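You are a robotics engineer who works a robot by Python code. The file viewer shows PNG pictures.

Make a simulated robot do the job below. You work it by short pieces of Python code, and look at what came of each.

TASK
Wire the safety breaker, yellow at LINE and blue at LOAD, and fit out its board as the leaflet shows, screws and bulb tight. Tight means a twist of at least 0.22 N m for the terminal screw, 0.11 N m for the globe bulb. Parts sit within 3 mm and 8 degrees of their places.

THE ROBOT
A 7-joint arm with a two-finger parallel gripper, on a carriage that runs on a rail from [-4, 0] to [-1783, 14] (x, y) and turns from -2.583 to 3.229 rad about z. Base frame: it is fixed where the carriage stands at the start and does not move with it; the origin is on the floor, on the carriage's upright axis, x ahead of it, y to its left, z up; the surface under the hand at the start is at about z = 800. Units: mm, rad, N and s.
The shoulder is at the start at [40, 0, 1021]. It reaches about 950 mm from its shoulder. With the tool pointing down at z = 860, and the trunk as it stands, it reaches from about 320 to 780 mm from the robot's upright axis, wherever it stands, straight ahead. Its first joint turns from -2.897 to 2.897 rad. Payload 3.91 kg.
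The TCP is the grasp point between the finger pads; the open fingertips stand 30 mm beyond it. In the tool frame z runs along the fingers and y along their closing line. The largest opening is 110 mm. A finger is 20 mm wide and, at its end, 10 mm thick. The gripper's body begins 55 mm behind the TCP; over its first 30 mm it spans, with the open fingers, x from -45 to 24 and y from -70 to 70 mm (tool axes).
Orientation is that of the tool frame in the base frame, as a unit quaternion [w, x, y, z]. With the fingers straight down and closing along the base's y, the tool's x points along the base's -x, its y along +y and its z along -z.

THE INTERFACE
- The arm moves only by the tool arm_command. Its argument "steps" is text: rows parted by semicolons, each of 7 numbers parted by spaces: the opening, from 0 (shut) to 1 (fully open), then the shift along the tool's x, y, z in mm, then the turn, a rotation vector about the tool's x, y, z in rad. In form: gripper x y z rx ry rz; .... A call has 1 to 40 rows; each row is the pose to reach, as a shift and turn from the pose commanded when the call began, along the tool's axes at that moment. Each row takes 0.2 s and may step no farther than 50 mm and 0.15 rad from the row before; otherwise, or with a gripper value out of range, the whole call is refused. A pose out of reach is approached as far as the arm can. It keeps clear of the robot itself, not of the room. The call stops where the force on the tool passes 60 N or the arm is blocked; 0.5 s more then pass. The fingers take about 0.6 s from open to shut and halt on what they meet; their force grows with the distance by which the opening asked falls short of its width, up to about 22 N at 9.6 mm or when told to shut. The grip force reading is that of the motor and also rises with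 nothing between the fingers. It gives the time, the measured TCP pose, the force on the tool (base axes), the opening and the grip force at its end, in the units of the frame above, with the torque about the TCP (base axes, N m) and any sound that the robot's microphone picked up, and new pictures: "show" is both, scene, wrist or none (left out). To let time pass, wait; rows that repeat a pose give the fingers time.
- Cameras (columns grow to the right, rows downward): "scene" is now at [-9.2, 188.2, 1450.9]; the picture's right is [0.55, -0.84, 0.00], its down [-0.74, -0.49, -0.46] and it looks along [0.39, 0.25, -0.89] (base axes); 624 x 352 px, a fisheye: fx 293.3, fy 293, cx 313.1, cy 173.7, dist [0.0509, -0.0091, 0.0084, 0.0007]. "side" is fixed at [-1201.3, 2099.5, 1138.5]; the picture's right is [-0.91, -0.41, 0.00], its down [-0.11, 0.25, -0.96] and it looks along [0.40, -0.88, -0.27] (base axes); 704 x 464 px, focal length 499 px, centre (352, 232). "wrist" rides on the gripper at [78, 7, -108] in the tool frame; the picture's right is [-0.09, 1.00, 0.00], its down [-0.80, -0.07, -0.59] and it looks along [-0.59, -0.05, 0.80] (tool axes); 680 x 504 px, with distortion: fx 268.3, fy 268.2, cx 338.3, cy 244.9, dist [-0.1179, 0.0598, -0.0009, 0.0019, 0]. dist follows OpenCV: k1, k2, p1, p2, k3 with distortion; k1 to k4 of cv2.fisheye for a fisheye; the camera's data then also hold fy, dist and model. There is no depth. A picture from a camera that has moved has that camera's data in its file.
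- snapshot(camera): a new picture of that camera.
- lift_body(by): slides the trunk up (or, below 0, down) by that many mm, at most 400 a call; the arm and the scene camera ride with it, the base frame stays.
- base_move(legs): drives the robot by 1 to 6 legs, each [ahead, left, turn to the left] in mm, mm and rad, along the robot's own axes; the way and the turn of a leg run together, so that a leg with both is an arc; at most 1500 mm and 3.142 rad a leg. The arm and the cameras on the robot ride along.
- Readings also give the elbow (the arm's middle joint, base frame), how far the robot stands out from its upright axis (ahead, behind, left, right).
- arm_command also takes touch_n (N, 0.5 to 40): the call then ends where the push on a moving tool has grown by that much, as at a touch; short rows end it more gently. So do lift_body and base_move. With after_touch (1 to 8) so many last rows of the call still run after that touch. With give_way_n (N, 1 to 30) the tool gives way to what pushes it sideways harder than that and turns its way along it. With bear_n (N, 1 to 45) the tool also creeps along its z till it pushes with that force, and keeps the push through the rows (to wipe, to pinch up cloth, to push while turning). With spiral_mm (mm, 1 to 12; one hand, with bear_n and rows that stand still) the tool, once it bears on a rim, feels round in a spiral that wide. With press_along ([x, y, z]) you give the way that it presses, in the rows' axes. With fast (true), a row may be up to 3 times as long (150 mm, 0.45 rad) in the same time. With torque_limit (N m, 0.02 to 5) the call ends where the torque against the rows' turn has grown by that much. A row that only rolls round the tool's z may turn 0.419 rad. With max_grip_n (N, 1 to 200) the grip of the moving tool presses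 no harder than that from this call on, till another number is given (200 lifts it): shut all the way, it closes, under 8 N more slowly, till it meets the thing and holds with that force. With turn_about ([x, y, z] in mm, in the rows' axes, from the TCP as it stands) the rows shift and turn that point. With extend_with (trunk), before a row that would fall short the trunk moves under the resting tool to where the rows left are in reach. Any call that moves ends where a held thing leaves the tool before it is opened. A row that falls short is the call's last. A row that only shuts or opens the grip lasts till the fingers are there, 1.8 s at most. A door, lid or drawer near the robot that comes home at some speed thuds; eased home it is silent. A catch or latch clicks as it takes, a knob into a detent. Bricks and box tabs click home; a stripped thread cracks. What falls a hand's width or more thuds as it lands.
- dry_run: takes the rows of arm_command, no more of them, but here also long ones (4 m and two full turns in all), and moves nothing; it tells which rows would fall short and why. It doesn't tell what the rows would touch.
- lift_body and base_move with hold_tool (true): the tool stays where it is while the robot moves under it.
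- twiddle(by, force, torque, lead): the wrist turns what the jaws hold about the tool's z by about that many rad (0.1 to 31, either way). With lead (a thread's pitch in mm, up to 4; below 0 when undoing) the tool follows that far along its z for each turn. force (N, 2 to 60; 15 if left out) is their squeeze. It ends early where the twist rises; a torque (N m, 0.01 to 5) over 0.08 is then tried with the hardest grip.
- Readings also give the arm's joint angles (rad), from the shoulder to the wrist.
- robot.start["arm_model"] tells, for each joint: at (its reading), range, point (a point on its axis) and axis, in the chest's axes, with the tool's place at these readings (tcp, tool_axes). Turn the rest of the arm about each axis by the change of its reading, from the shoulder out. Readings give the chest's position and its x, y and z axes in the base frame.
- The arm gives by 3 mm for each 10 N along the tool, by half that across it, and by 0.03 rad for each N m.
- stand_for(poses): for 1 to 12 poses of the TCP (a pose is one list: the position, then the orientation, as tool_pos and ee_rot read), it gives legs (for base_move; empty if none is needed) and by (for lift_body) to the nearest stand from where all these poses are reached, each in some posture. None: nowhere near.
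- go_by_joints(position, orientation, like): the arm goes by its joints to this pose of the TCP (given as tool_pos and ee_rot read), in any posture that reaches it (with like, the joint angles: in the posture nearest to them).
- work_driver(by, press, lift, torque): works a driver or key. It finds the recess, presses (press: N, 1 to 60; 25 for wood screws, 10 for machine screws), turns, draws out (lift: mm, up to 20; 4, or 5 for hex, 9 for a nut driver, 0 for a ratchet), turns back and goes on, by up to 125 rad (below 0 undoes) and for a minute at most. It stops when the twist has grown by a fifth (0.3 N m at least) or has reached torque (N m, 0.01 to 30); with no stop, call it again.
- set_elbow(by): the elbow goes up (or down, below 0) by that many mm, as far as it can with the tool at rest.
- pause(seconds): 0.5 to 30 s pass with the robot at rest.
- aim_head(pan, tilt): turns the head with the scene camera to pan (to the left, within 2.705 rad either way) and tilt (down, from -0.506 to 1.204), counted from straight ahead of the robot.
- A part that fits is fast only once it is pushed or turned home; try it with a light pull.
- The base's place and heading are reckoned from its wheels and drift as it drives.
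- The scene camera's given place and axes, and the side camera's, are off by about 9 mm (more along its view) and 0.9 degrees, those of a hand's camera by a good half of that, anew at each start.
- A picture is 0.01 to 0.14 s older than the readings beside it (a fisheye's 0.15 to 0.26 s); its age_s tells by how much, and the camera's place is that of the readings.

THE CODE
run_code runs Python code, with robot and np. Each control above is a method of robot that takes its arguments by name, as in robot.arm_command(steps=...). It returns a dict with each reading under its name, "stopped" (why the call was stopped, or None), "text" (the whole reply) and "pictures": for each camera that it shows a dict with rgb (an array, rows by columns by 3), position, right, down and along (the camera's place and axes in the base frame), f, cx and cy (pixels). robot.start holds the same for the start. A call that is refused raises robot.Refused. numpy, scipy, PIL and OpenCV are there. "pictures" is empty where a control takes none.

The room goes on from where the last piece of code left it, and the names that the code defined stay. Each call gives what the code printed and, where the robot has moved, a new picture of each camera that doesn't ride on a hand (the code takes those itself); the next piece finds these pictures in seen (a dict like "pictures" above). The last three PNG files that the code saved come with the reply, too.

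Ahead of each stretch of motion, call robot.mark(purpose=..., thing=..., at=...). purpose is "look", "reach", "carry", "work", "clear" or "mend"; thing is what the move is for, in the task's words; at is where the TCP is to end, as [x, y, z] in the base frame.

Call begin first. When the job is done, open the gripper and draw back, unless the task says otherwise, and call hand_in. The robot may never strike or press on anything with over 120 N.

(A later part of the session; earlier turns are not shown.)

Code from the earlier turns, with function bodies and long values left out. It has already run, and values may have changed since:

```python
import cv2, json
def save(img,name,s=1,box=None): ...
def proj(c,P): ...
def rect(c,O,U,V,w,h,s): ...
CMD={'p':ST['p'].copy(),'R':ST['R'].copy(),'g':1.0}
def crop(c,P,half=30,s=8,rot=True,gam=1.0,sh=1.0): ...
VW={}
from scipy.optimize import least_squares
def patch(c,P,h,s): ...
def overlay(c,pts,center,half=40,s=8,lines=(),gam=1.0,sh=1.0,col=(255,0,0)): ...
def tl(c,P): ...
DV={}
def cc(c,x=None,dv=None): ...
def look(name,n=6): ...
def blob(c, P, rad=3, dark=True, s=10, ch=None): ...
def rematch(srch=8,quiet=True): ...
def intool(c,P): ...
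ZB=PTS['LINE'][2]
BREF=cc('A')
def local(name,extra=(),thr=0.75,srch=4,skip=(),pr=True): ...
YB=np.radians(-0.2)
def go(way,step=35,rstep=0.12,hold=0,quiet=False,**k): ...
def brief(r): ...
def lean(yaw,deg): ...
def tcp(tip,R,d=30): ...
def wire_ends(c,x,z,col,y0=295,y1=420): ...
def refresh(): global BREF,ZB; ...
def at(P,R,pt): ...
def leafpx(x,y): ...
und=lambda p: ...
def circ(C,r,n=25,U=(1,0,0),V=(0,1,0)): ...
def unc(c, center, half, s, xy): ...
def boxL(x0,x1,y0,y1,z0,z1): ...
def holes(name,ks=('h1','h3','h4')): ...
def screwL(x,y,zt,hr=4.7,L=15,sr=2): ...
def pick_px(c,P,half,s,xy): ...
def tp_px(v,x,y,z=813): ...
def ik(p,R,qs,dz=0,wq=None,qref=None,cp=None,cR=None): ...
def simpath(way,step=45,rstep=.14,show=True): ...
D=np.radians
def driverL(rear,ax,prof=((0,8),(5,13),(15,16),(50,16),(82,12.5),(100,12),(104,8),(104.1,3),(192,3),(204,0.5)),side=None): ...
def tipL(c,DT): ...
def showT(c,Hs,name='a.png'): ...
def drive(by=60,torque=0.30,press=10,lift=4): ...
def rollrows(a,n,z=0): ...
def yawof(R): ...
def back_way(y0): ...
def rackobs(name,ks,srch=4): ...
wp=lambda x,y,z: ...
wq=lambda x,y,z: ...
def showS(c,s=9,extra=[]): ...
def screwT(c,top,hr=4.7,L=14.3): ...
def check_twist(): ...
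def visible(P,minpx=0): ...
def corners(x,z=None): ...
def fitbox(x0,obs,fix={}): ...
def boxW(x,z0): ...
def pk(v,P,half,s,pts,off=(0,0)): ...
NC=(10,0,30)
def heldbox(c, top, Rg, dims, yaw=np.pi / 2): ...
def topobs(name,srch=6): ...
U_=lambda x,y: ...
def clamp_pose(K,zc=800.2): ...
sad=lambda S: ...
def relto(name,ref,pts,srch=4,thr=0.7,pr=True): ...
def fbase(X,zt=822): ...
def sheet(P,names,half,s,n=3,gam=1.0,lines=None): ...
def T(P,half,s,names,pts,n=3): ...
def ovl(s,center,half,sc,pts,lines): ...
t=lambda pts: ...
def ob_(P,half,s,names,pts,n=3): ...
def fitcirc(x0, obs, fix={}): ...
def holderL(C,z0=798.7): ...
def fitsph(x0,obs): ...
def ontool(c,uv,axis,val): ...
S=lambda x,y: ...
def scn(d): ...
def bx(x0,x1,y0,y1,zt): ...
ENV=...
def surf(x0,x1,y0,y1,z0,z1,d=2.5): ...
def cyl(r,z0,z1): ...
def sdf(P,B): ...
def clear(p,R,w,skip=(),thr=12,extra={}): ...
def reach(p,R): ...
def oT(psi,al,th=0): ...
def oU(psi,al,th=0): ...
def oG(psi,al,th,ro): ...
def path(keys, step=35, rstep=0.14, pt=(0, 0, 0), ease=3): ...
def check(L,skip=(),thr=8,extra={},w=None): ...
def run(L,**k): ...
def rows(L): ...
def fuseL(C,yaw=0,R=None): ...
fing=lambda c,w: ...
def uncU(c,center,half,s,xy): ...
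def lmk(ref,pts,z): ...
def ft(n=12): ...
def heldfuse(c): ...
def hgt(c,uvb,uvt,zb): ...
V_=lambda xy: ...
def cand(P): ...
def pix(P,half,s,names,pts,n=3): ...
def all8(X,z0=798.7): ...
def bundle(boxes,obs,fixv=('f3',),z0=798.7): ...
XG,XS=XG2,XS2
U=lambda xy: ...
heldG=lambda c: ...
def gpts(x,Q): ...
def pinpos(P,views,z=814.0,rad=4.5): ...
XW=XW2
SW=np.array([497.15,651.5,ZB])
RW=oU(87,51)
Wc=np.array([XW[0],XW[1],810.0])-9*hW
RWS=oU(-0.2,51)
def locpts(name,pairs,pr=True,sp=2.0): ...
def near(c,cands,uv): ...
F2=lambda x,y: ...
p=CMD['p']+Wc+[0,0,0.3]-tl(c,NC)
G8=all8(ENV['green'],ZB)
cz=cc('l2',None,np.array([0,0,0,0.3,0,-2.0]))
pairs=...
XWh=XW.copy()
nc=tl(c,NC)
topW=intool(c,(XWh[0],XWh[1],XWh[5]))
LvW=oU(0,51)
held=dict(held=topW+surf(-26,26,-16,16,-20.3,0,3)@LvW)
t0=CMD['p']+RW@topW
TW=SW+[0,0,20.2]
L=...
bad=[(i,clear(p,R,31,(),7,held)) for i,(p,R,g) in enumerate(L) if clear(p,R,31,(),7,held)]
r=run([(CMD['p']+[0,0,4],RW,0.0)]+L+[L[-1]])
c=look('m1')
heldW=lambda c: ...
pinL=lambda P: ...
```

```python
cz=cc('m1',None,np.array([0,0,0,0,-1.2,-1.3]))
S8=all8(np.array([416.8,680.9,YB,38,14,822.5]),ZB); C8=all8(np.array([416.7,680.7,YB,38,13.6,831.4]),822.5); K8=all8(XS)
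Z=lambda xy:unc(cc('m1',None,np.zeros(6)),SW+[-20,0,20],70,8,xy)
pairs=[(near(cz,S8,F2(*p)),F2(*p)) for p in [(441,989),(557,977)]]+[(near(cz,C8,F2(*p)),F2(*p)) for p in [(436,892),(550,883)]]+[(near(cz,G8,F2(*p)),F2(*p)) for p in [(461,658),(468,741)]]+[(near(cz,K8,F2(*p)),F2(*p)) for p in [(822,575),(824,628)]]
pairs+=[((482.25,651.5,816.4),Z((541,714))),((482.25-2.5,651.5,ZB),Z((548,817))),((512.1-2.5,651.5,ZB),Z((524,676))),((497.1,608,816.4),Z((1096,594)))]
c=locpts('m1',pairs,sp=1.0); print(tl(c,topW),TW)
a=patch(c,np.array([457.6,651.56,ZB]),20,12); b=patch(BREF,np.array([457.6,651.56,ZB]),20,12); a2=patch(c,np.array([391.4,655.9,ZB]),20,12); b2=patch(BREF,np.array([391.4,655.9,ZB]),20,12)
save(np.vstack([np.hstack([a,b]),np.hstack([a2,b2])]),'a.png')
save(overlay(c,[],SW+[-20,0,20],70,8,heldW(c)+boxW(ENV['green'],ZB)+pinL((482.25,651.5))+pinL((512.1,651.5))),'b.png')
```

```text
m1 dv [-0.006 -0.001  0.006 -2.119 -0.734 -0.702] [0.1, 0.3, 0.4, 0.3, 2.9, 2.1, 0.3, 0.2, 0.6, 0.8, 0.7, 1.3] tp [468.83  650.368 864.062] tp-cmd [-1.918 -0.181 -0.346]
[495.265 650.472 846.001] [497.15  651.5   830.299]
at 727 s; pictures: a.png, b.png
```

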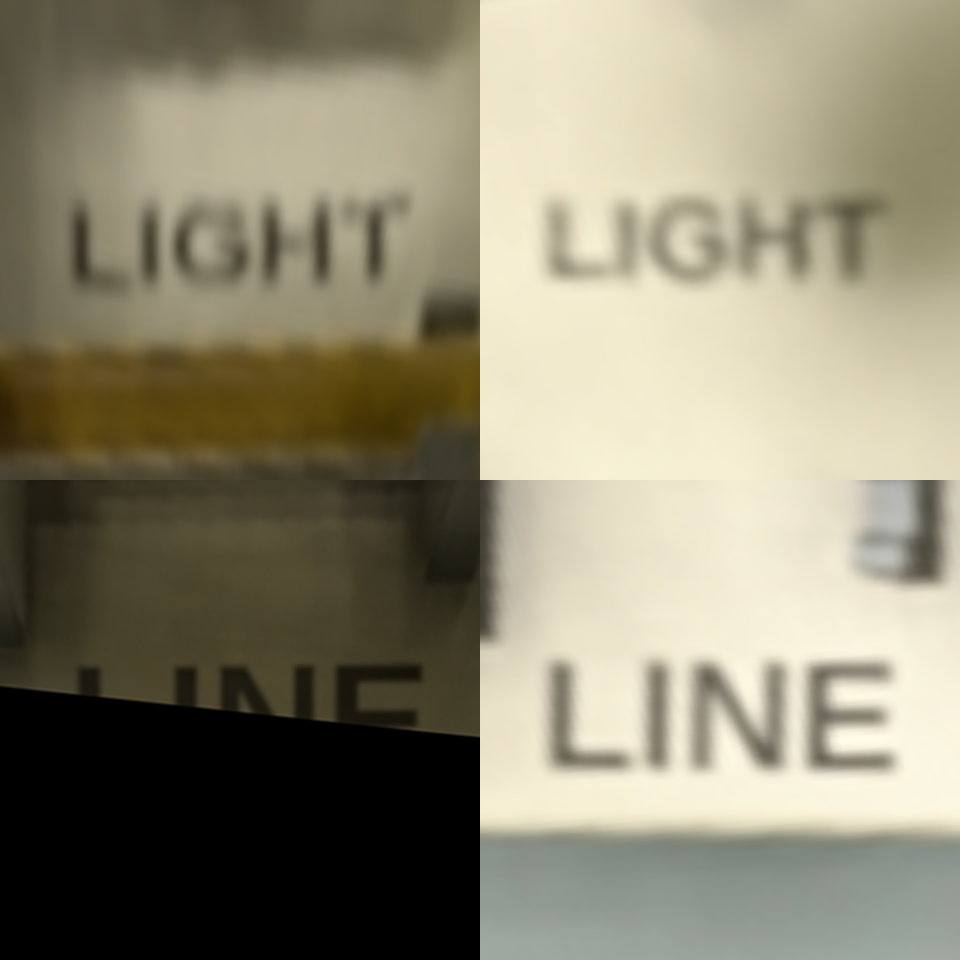

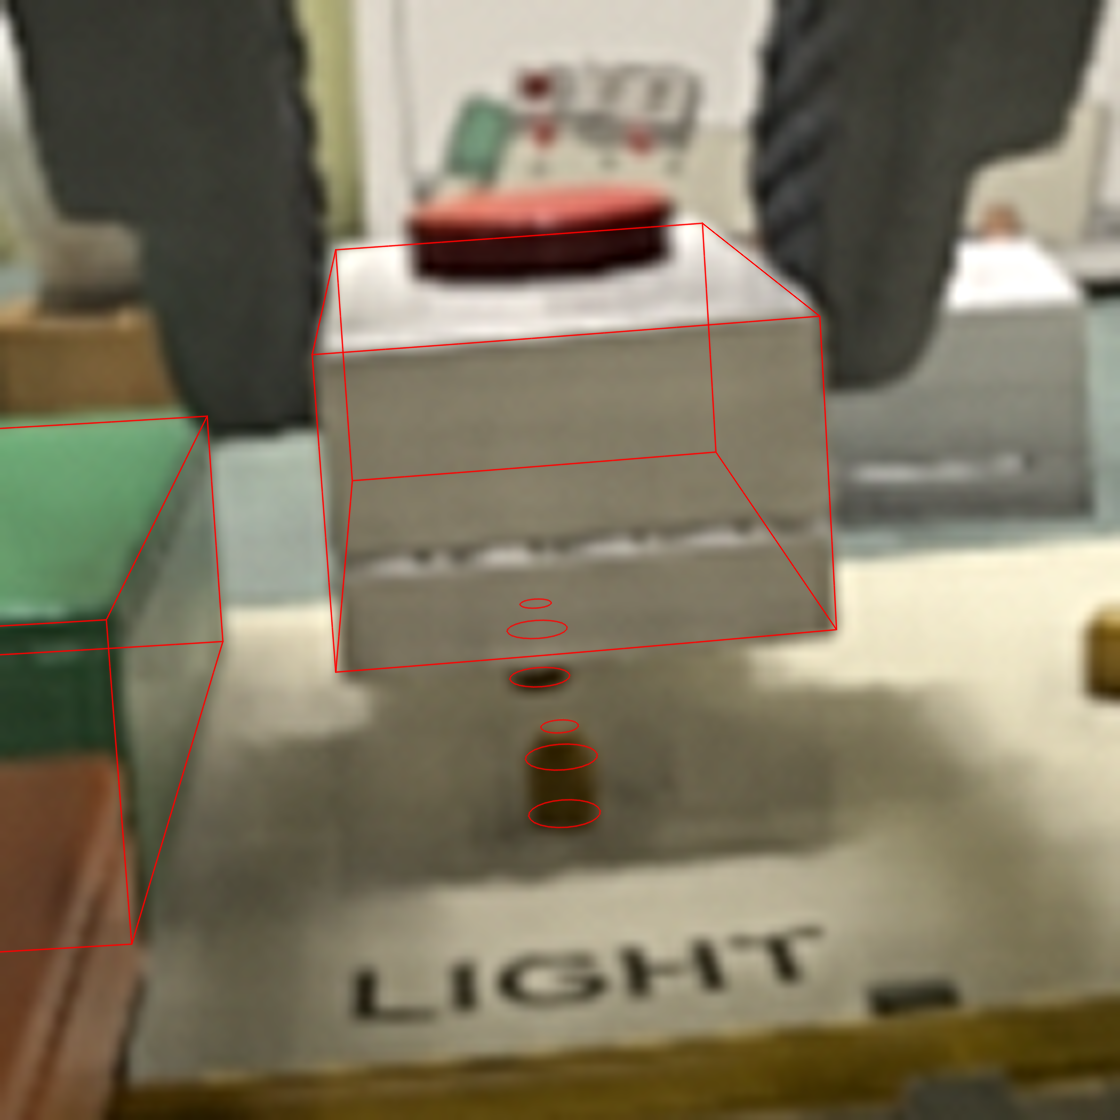

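```python
DV['m1'][3]+=0.4; c=cc('m1')
pe=CMD['p']+TW-tl(c,topW)
robot.mark(purpose="work",thing="light switch",at=[float(v) for v in pe])
r=go([(pe+[0,0,z],RWS,None) for z in (13,10,8.5,8)],touch_n=4)
def relpix(name,ref,items,hw=10,srch=12,pr=True):
    # match picture patches warped by a plane (normal n) through each point
    DV[name]=np.zeros(6); cr=cc(ref); ob=[]
    for it in range(2):
        c=cc(name); ob=[]
        for P,nrm,h_ in items:
            P=np.array(P,float); nrm=np.array(nrm,float); nrm/=np.linalg.norm(nrm); U_=np.cross(nrm,[0,0,1]) if abs(nrm[2])<.9 else np.array([0,-1.,0]); U_/=np.linalg.norm(U_); V_=np.cross(nrm,U_)
            s_=5; S_=5; hp=lambda im:cv2.GaussianBlur(im,(0,0),1.5)-cv2.GaussianBlur(im,(0,0),14)
            g=lambda cam:hp(rect(cam,P-(h_+S_)*(U_+V_),U_,V_,2*(h_+S_),2*(h_+S_),s_).astype(np.float32))
            a=g(cr)[S_*s_:-S_*s_,S_*s_:-S_*s_]; m=cv2.matchTemplate(g(c),a,cv2.TM_CCOEFF_NORMED); _,mx,_,(u,v)=cv2.minMaxLoc(m)
            if mx<0.7 or not(0<u<m.shape[1]-1 and 0<v<m.shape[0]-1): continue
            du=.5*(m[v,u-1]-m[v,u+1])/(m[v,u-1]-2*m[v,u]+m[v,u+1]); dv=.5*(m[v-1,u]-m[v+1,u])/(m[v-1,u]-2*m[v,u]+m[v+1,u])
            ob.append((P,proj(c,P+((u+du)/s_-S_)*U_+((v+dv)/s_-S_)*V_)))
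        d0=DV[ref]
        def res(d):
            c=cc(name,None,d); return np.concatenate([(d[:3]-d0[:3])/0.003,(d[3:]-d0[3:])/1.2]+[(proj(c,P)-o)/0.3 for P,o in ob])
        DV[name]=least_squares(res,DV[name],loss='soft_l1',x_scale=[.002]*3+[1]*3).x
    c=cc(name)
    if pr: print(name,'dv',DV[name],[round(float(np.linalg.norm(proj(c,P)-o)),1) for P,o in ob],'tp-cmd',c['tp']-VW[name]['cmd'])
    return c
nx=(-1,0,0); nz=(0,0,1)
LMM=[((397.7,687.7,822.5),nx,4),((397.7,674,822.5),nx,4),((466.1,709.4,830.8),nx,5),((457.6,651.6,ZB),nz,10),((497.1,608,814),nx,6),((408,709,821),nx,4),((415,580,860),nx,8),((657.7,497.1,812),nx,20),((752,560,830),nx,25),((450,735,803),nx,6),((770,850,850),nx,30)]
c=look('m2'); c=relpix('m2','m1',LMM); print(tl(c,topW),TW)
save(overlay(c,[],SW+[-20,0,15],70,8,heldW(c)+boxW(ENV['green'],ZB)+pinL((482.25,651.5))),'b.png')
```

```text
t 728.4 p [471.2, 652.1, 858.6] F [-0.2, 0.4, -0.6] T [0.01, 0.02, 0.01] w 31.0 ff 22.5 q [-0.64  1.24 -0.83  1.01 -0.1   0.72  1.35] chz 995.1
  err [-1.033  0.523  1.893] [-0.004  0.001  0.002]
m2 dv [-0.006 -0.     0.009 -0.833 -1.448 -1.999] [1.9, 0.2, 0.5, 0.4, 0.2, 0.6, 0.9, 0.2] tp-cmd [-1.941  0.334  0.406]
[496.699 652.02  839.012] [497.15  651.5   830.299]
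at 728 s; pictures: scene, side, b.png
```

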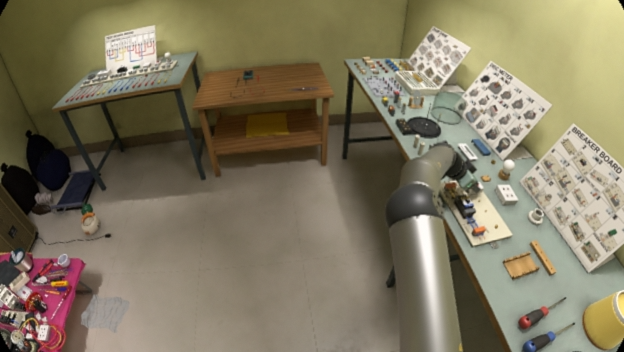

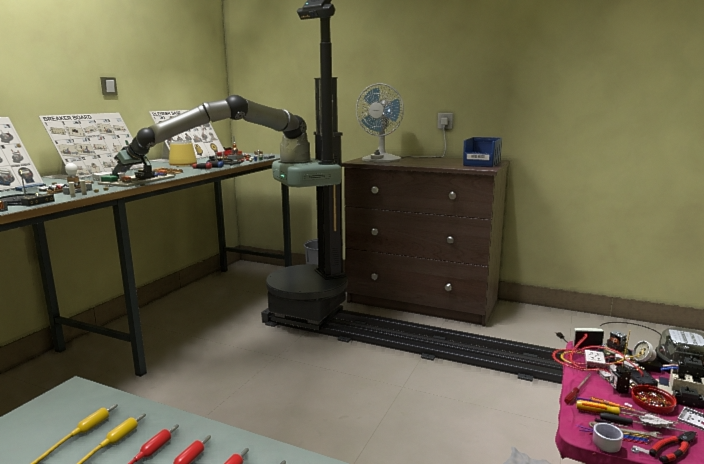

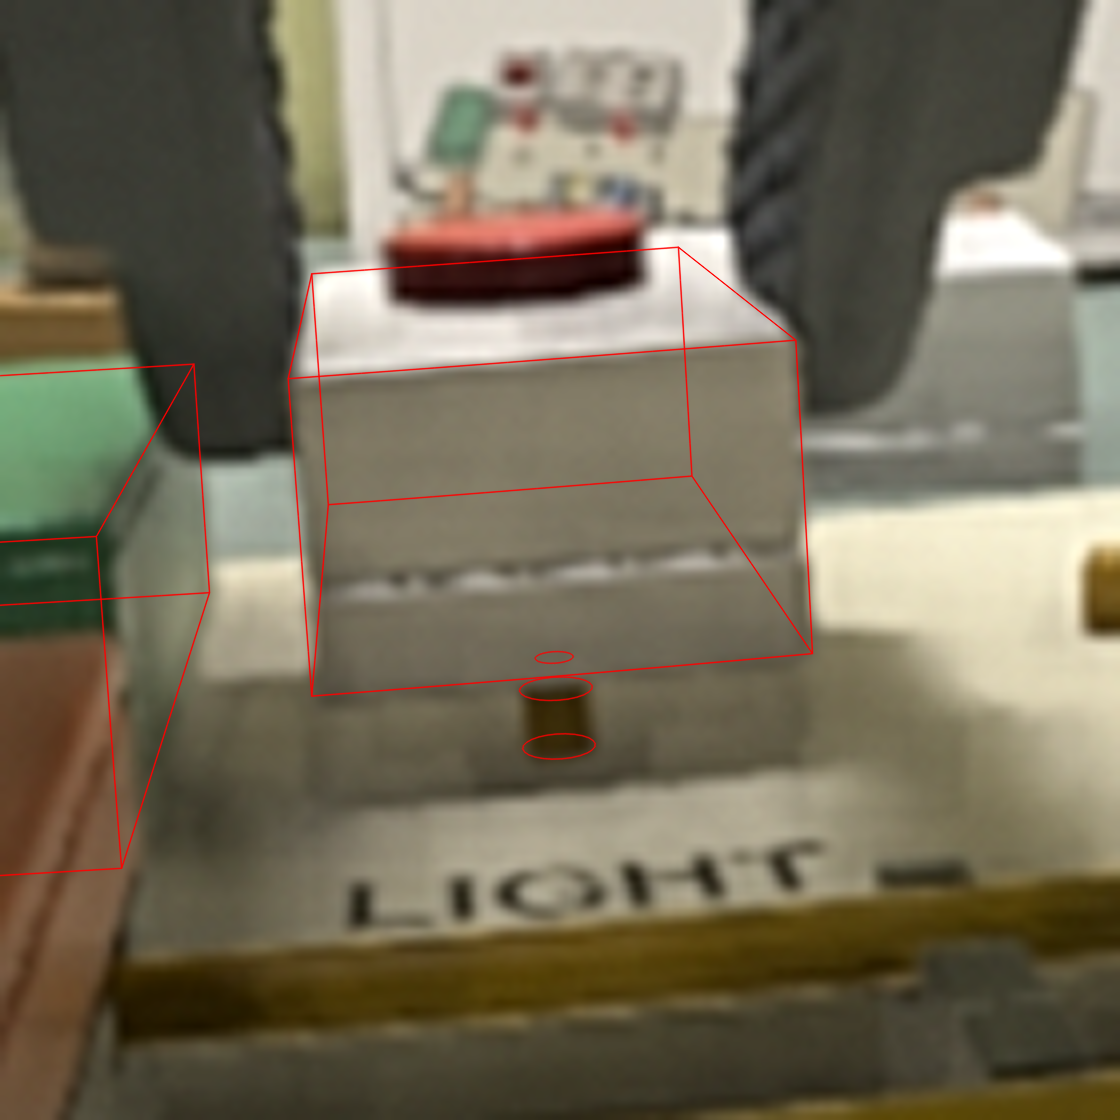

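```python
pe=CMD['p']+TW+[0,-0.2,0]-tl(c,topW)
r=go([(pe+[0,0,z],RWS,None) for z in (7.8,6.3,4.8,3,1,-1,-3)],touch_n=6)
c=look('m3'); c=relpix('m3','m2',LMM); print(tl(c,topW),TW,CMD['p']-pe)
save(overlay(c,[],SW+[-20,0,15],70,8,heldW(c)+boxW(ENV['green'],ZB)+boxW(np.array([*SW[:2],YB,52,31.8,830.3]),ZB)[1:2]),'b.png')
```

```text
t 730.4 p [470.2, 652.0, 851.4] F [-2.9, 1.2, 0.0] T [0.02, 0.01, -0.01] w 31.0 ff 22.4 q [-0.64  1.25 -0.83  1.01 -0.1   0.7   1.36] chz 995.1
  > heard: snap
  > stopped in row 7: the force on the tool changed by as much as was asked; the commanded pose now lies on the row's line, as far along as the tool got
  err [-2.484  1.143  0.   ] [0.002 0.001 0.004]
m3 dv [-0.002  0.001  0.008 -1.287  0.166 -0.848] [1.9, 0.2, 4.0, 0.1, 1.2, 0.5, 4.1, 0.1] tp-cmd [-3.132  0.808 -1.397]
[495.95  651.905 831.889] [497.15  651.5   830.299] [0.    0.    3.406]
at 730 s; pictures: scene, side, b.png
```

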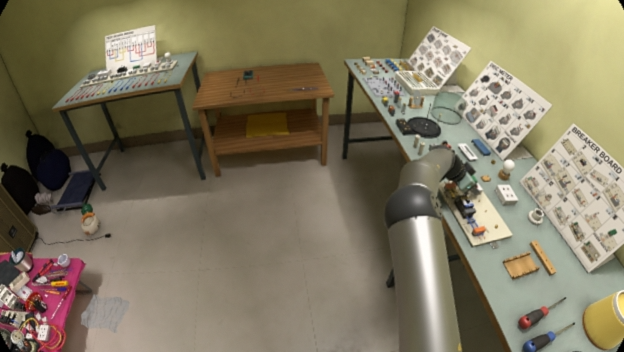

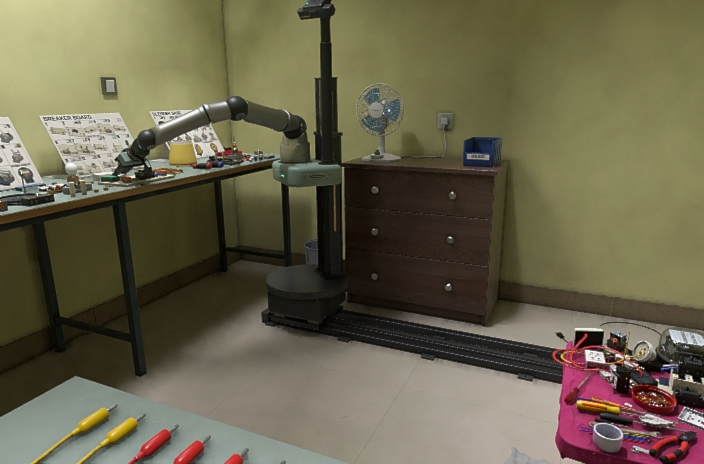

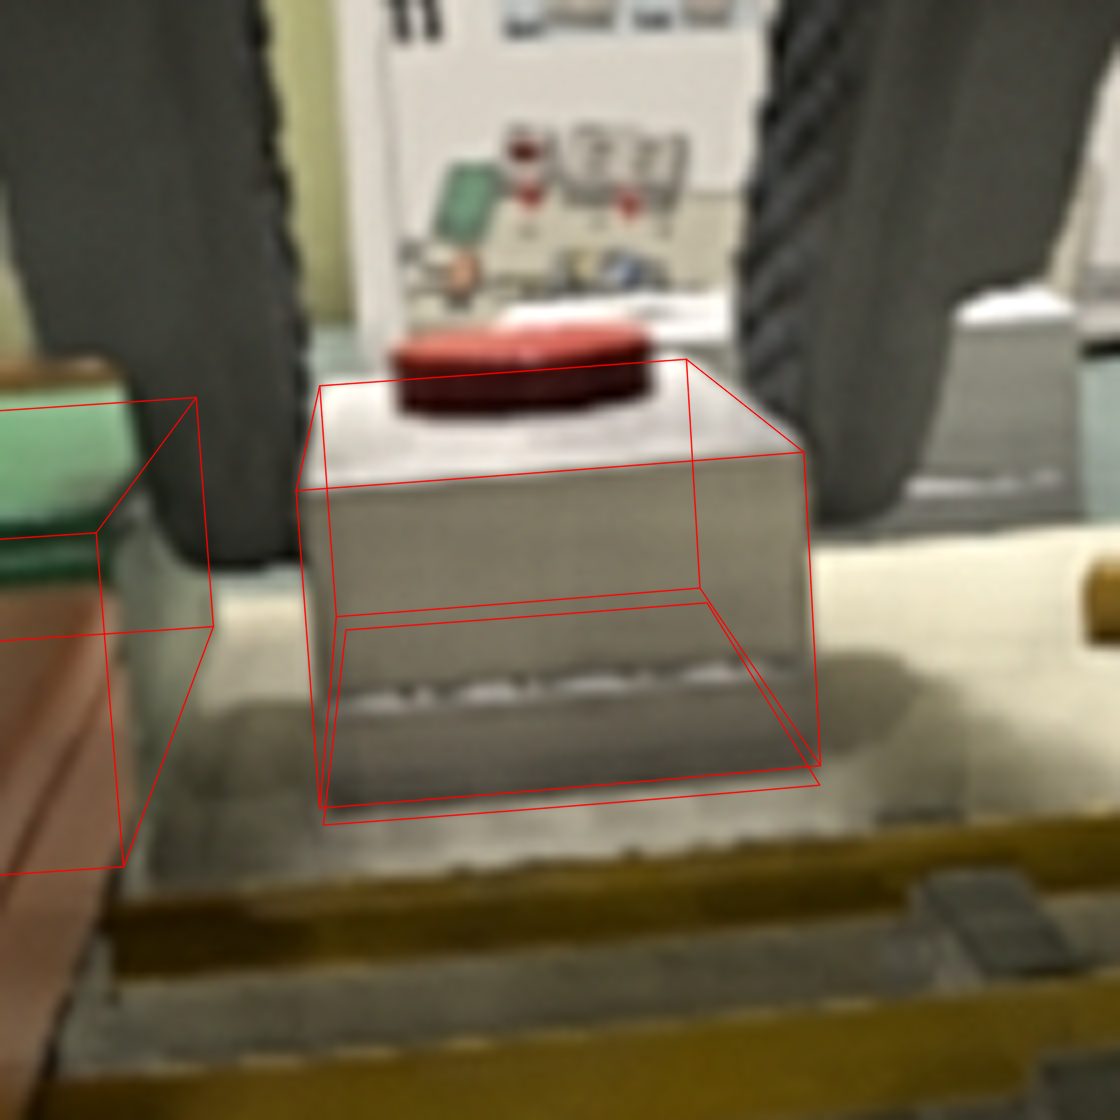

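```python
p2=CMD['p']+[-1.2,0.3,0]
r=go([(p2+[0,0,z],RWS,None) for z in (-2.5,-5,-7)],hold=1)
LMM2=[LMM[i] for i in (1,2,4,5,6,7,8,9,10)]
c=look('m4'); c=relpix('m4','m3',LMM2); print(tl(c,topW),TW)
save(overlay(c,[],SW+[-20,0,15],70,8,heldW(c)+boxW(ENV['green'],ZB)+pinL((497.1,608))),'b.png')
save(np.rot90(c['rgb'],2).copy(),'a.png',2)
```

```text
t 731.3 p [470.0, 651.9, 851.3] F [-2.9, -1.6, 13.3] T [-0.04, 0.06, 0.0] w 31.0 ff 21.8 q [-0.64  1.25 -0.84  1.01 -0.1   0.7   1.37] chz 995.6
  err [-1.484  0.743  6.9  ] [ 0.003 -0.006  0.007]
m4 dv [-0.001  0.003  0.007 -1.428  0.067 -0.896] [0.0, 0.4, 0.3, 0.0, 0.1, 0.5, 0.2, 0.8, 0.3] tp-cmd [-2.038  0.459  5.454]
[495.888 651.887 831.806] [497.15  651.5   830.299]
at 731 s; pictures: scene, side, b.png, a.png
```

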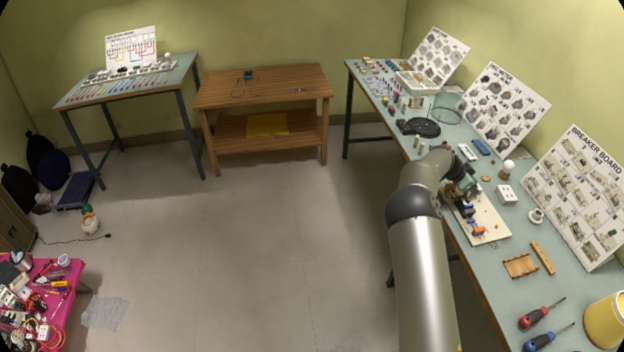

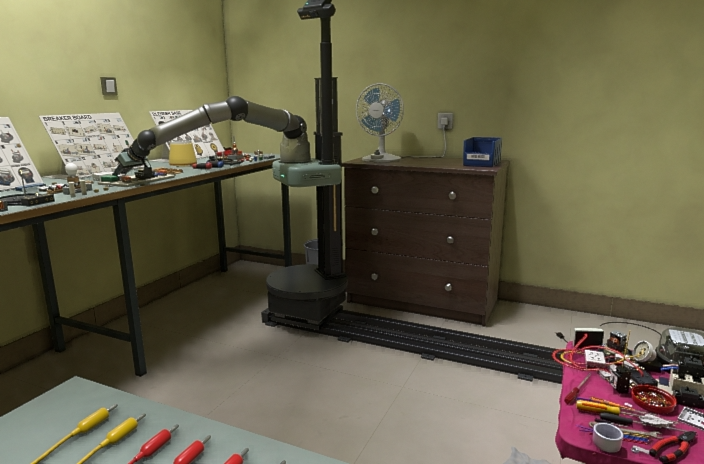

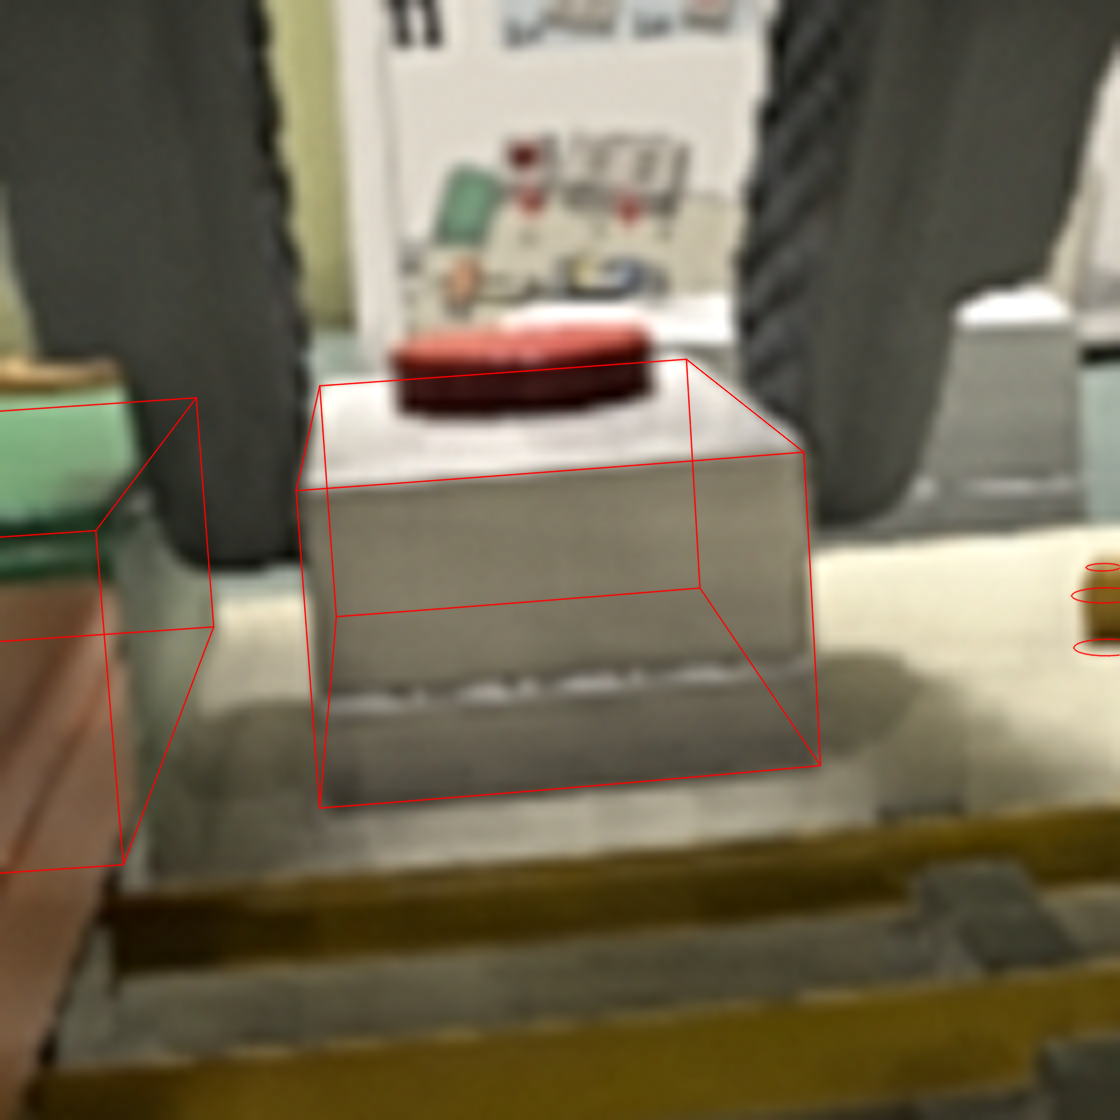

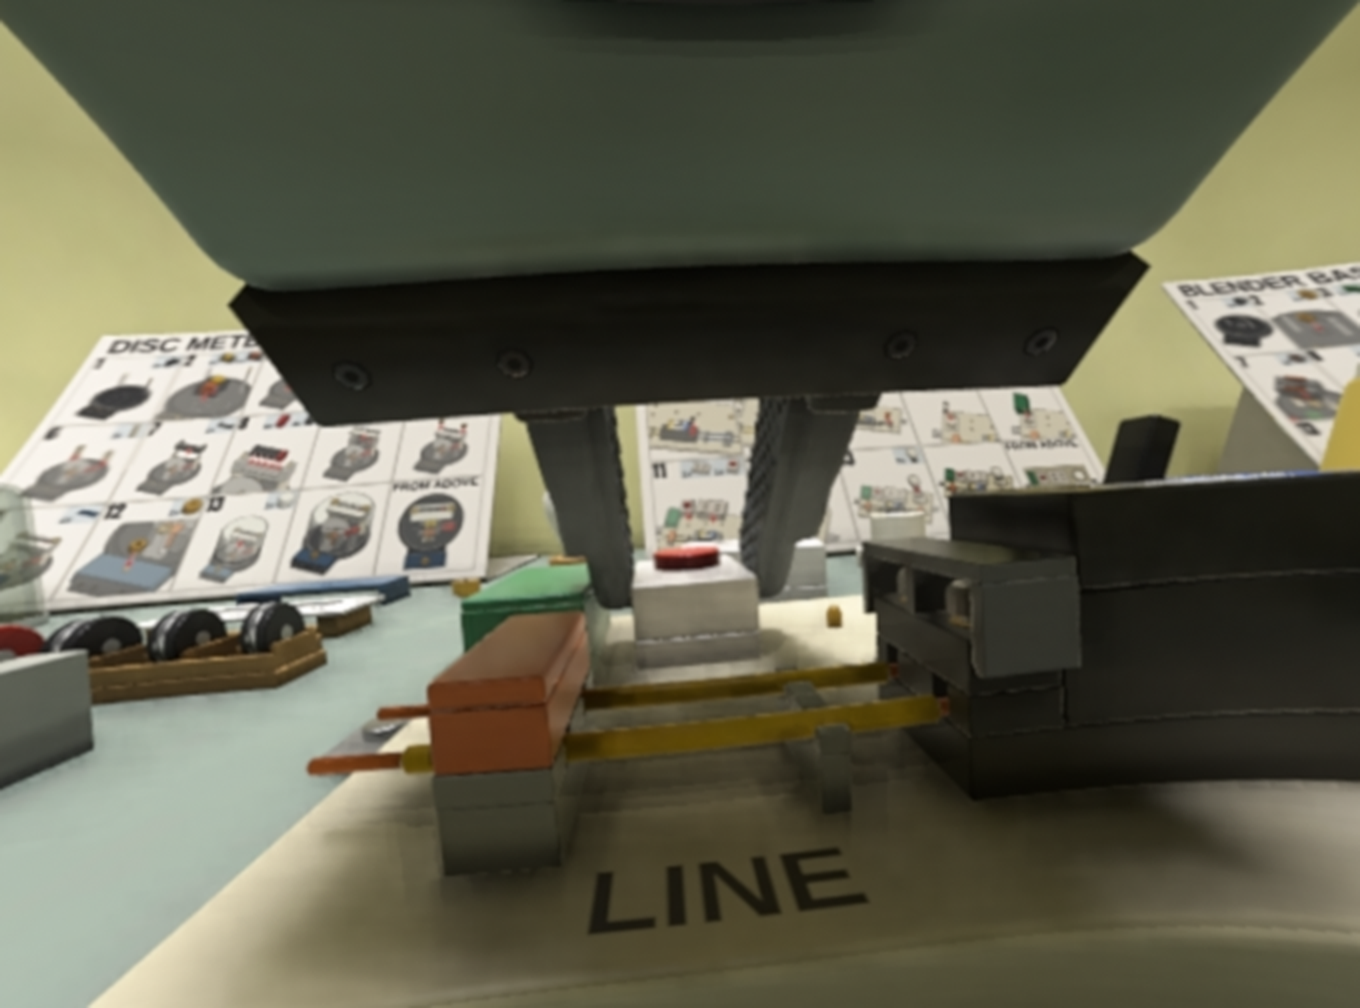

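```python
robot.mark(purpose="clear",thing="light switch",at=[float(v) for v in p2+[0,-1,22]])
r=go([(p2+[-0.8,-0.4,-2],RWS,None),(p2+[-0.8,-0.9,-1],RWS,34.3/110)],hold=2)
r=go([(p2+[-0.8,-1,4],RWS,None),(p2+[-0.8,-1.2,14],RWS,None)])
ENV['switch']=np.array([497.15,651.5,YB,52,32,831]); ENV['button']=bx(486.5,508,641,662,836)
for k in ('p1','p2'): ENV.pop(k)
SS=np.array([497.0,586.0,ZB]); hS=np.array([np.cos(XS[2]),np.sin(XS[2]),0]); psiS=np.degrees(XS[2])
for al,back,zc in [(35,4,808),(36,2,808),(38,0,808),(34,8,808)]:
    R=oU(psiS,al); p=at(np.array([XS[0],XS[1],zc])-back*hS,R,NC); R2=oU(89.8,al); p_=at(SS+[0,-back,zc-798.7],R2,NC)
    print(al,back,reach(p,R),clear(p,R,67,thr=14,skip=('socket',)),reach(p_,R2),clear(p_,R2,65,thr=14,skip=('socket',)))
```

```text
t 732.2 p [472.0, 650.9, 848.9] F [-0.1, 0.1, -0.4] T [-0.04, 0.01, -0.02] w 34.0 ff 0.0 q [-0.64  1.25 -0.83  1.   -0.1   0.71  1.35] chz 995.9
  > mean force: [-0.07, -0.34, 0.45]
  err [ 1.316  0.643 -1.5  ] [-0.005  0.006  0.005]
t 733.0 p [470.3, 650.8, 863.6] F [0.5, -0.4, 0.3] T [0.0, 0.03, -0.02] w 34.0 ff 0.1 q [-0.64  1.23 -0.83  1.01 -0.1   0.72  1.34] chz 996.0
  err [-0.384  0.843 -1.8  ] [-0.005  0.006  0.005]
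35 4 (732.2, 1006) [(9.3, 'f+', 'bench'), (9.3, 'f-', 'bench')] (633.7, 1018) [(9.3, 'f+', 'board'), (9.3, 'f-', 'board'), (14.0, 'f+', 'covB')]
36 2 (731.2, 1004) [(9.3, 'f+', 'bench'), (9.3, 'f-', 'bench')] (632.7, 1015) [(9.3, 'f+', 'board'), (9.3, 'f-', 'board'), (14.0, 'f+', 'covB')]
38 0 (727.6, 999) [(9.3, 'f+', 'bench'), (9.3, 'f-', 'bench')] (629.5, 1011) [(9.3, 'f+', 'board'), (9.3, 'f-', 'board')]
34 8 (731.8, 1008) [(9.3, 'f+', 'bench'), (9.3, 'f-', 'bench')] (633.3, 1020) [(9.3, 'f+', 'board'), (9.3, 'f-', 'board'), (14.0, 'f+', 'covB')]
at 733 s; pictures: scene, side
```

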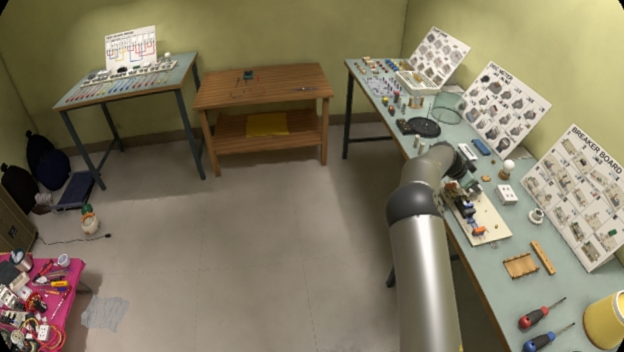

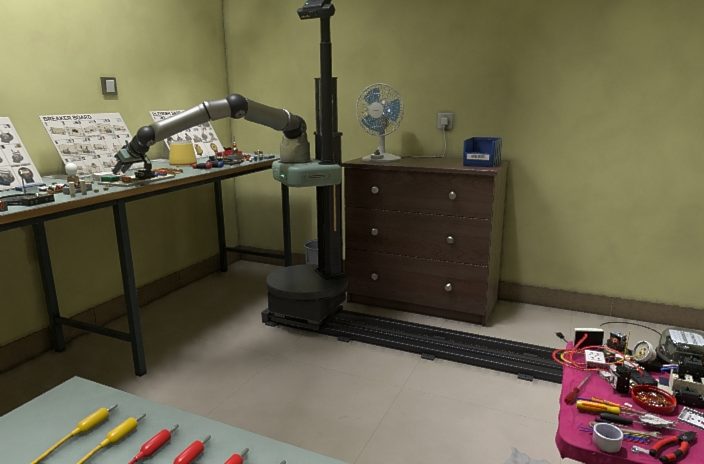

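```python
RSo=oU(psiS,36); Sc=np.array([XS[0],XS[1],809.5])-2*hS; pSo=at(Sc,RSo,NC)
p0=CMD['p'].copy(); g0=CMD['g']
L=path([[*p0,-0.2,51,0,0,g0],[*(p0+[3,0,20]),0,48,0,0,g0],[510,640,900,20,38,0,0,.45],[575,610,895,58,33,0,0,.58],[*(pSo+[-4,-3,36]),psiS-2,36,0,0,.62],[*(pSo+[0,0,23]),psiS,36,0,0,.62]],step=32,rstep=0.135)
bad=[(i,clear(p,R,g*110,(),6)) for i,(p,R,g) in enumerate(L) if clear(p,R,g*110,(),6)]; print(len(L),bad); t=robot.dry_run(steps=rows(L))['text']; print(t); assert not bad and 'every' in t
robot.mark(purpose="reach",thing="socket",at=[float(v) for v in pSo])
r=run(L)
c=look('n1'); print(c['tp']-CMD['p'], tl(c,NC))
save(np.rot90(c['rgb'],2).copy(),'a.png',2)
save(overlay(c,[tl(c,NC)],(XS[0],XS[1],822),110,5,boxW(XS,798.7)+fing(c,r['gripper_width'])),'b.png')
```

```text
15 []
every row is in reach
t 736.6 p [622.8, 601.6, 861.5] F [-0.2, 0.0, 0.3] T [0.0, 0.02, 0.0] w 67.9 ff 0.1 q [ 0.3   1.29  0.43  0.54  0.04  0.88 -0.84] chz 996.0
  err [ 0.606  1.346 -1.148] [0.001 0.003 0.004]
[ 1.411 -0.291 -1.478] [625.101 609.359 831.013]
at 737 s; pictures: scene, side, a.png, b.png
```

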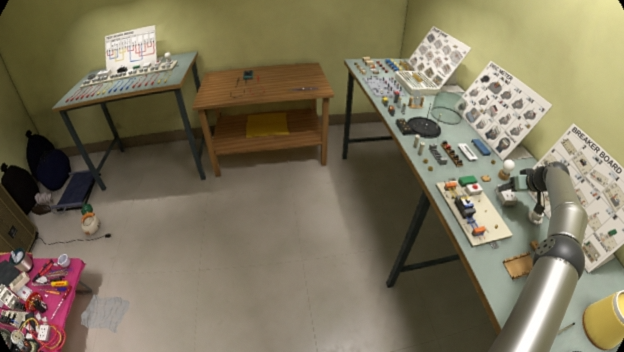

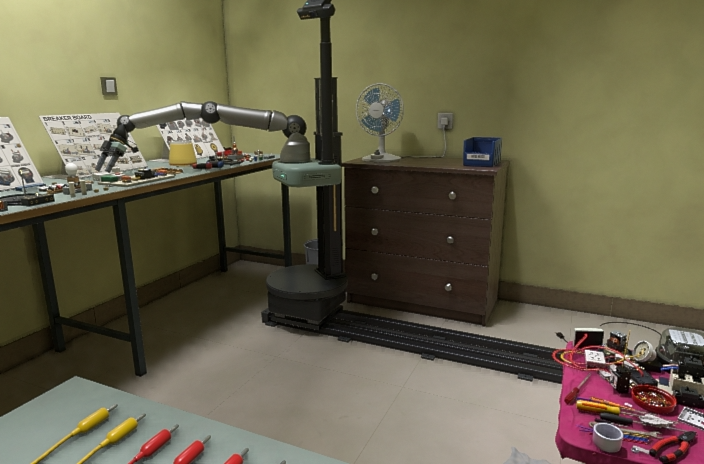

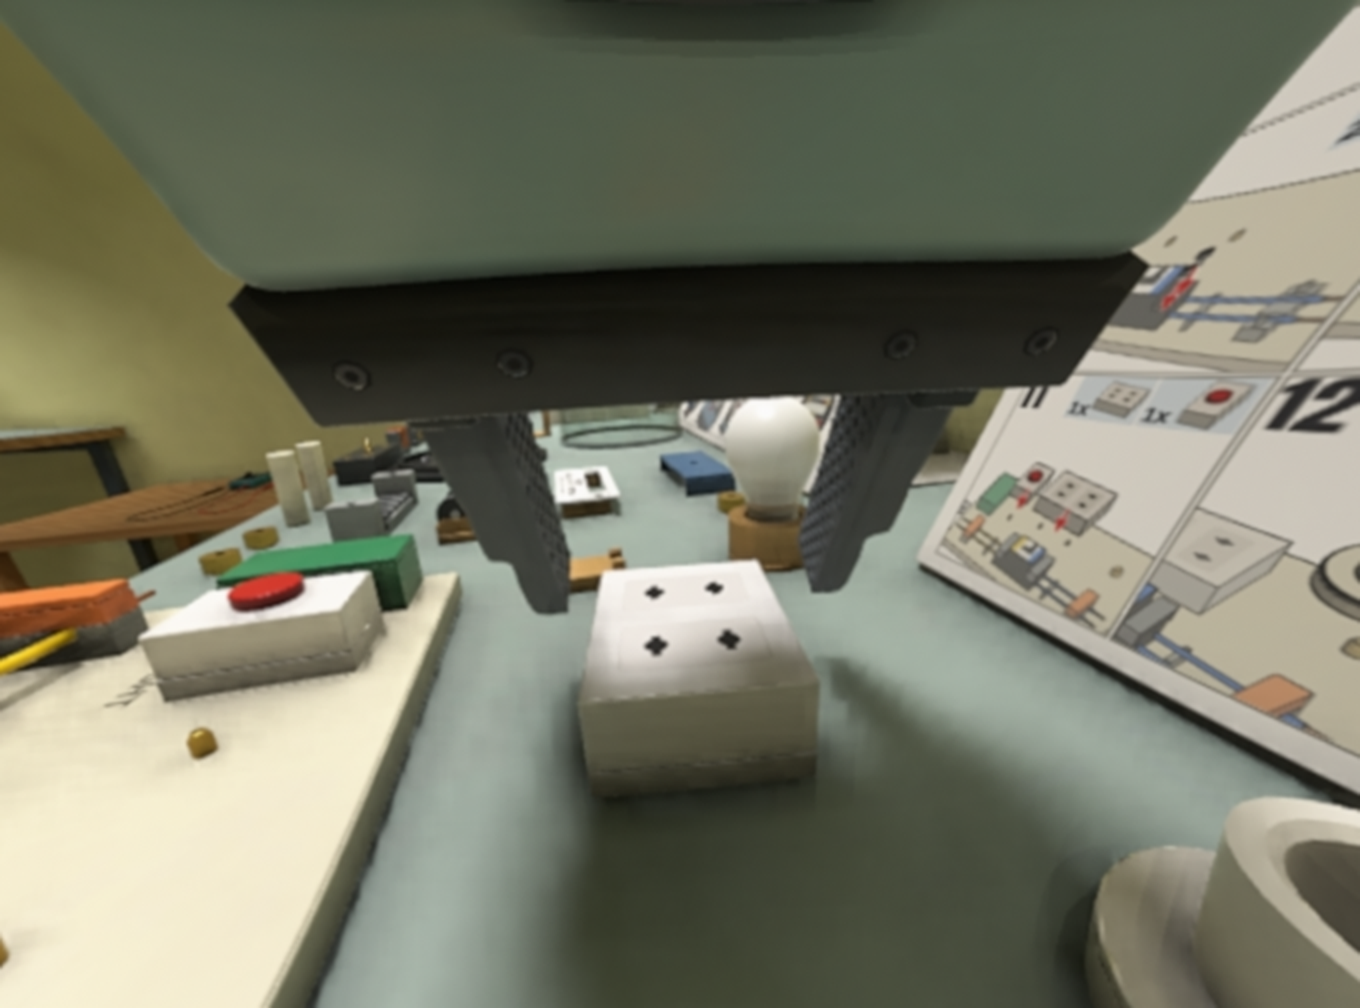

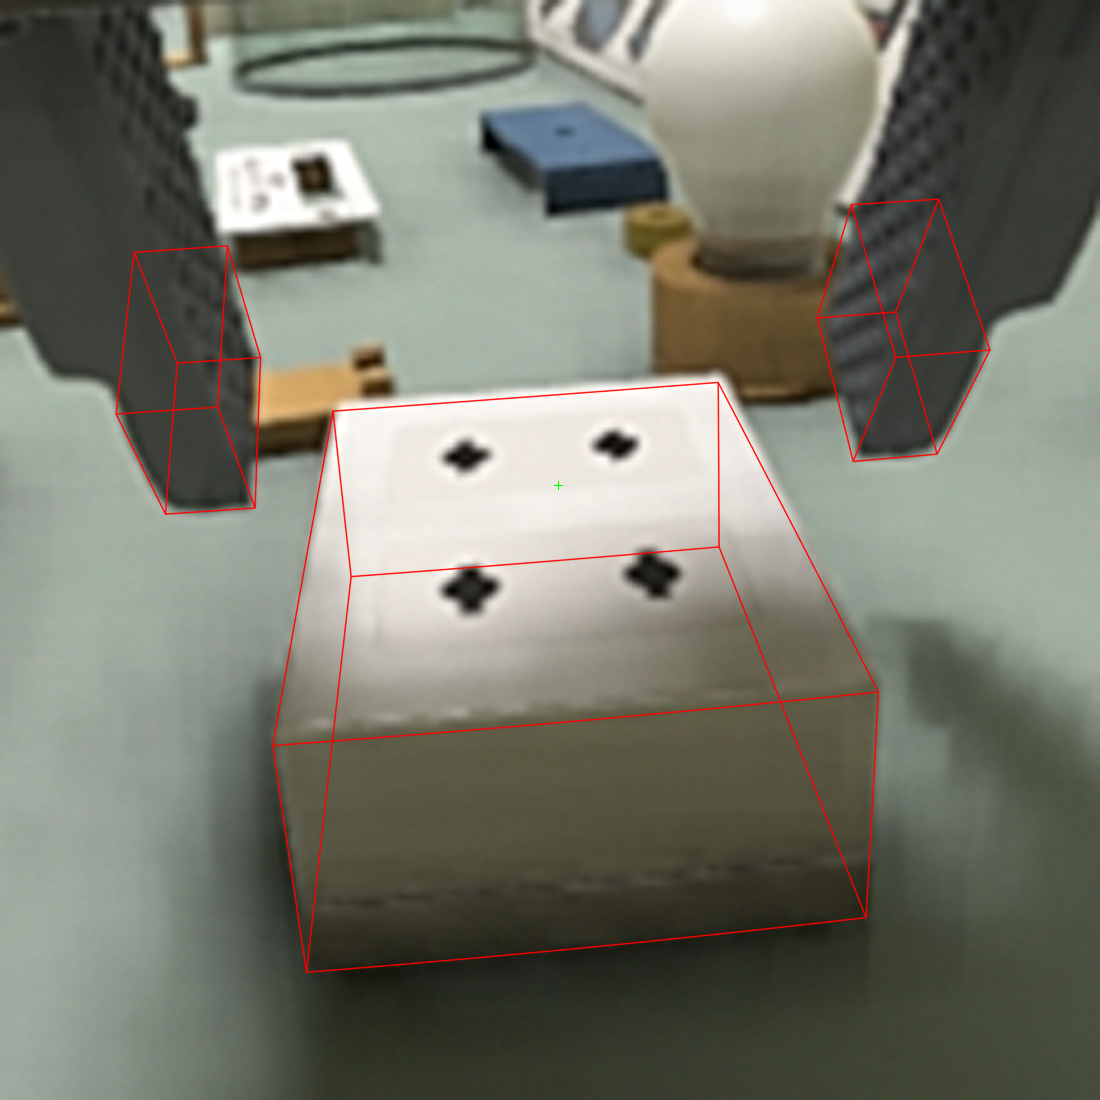

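```python
p=pSo+[-0.9,0.3,1.8]
r=go([(p+[0,0,9],RSo,None),(p+[0,0,3],RSo,None),(p,RSo,None)],touch_n=5)
assert not r['stopped']
r=go([(None,None,0.0)],hold=2)
c=look('n2'); print(c['tp']-CMD['p'], tl(c,NC))
Pc=np.array([XS[0],XS[1]-8,820.]); save(crop(c,Pc,90,6,gam=0.8),'a.png')
save(overlay(c,[],Pc,90,6,boxW(XS,798.7)),'b.png')
```

```text
t 738.0 p [622.0, 601.3, 841.1] F [-0.6, -1.1, 0.0] T [0.03, 0.0, 0.01] w 67.9 ff 0.1 q [ 0.3   1.31  0.43  0.55  0.05  0.85 -0.85] chz 996.0
  err [ 0.706  0.746 -0.348] [0.001 0.003 0.004]
t 739.0 p [621.2, 602.9, 839.7] F [-0.6, 0.2, -0.8] T [-0.02, -0.03, -0.01] w 54.0 ff 21.9 q [ 0.3   1.31  0.43  0.56  0.05  0.85 -0.85] chz 996.0
  > mean force: [0.05, 0.1, 0.03]
  err [-0.094  2.346 -1.748] [0.001 0.003 0.004]
[-0.781  1.403 -0.661] [622.    611.407 810.646]
at 739 s; pictures: scene, side, a.png, b.png
```

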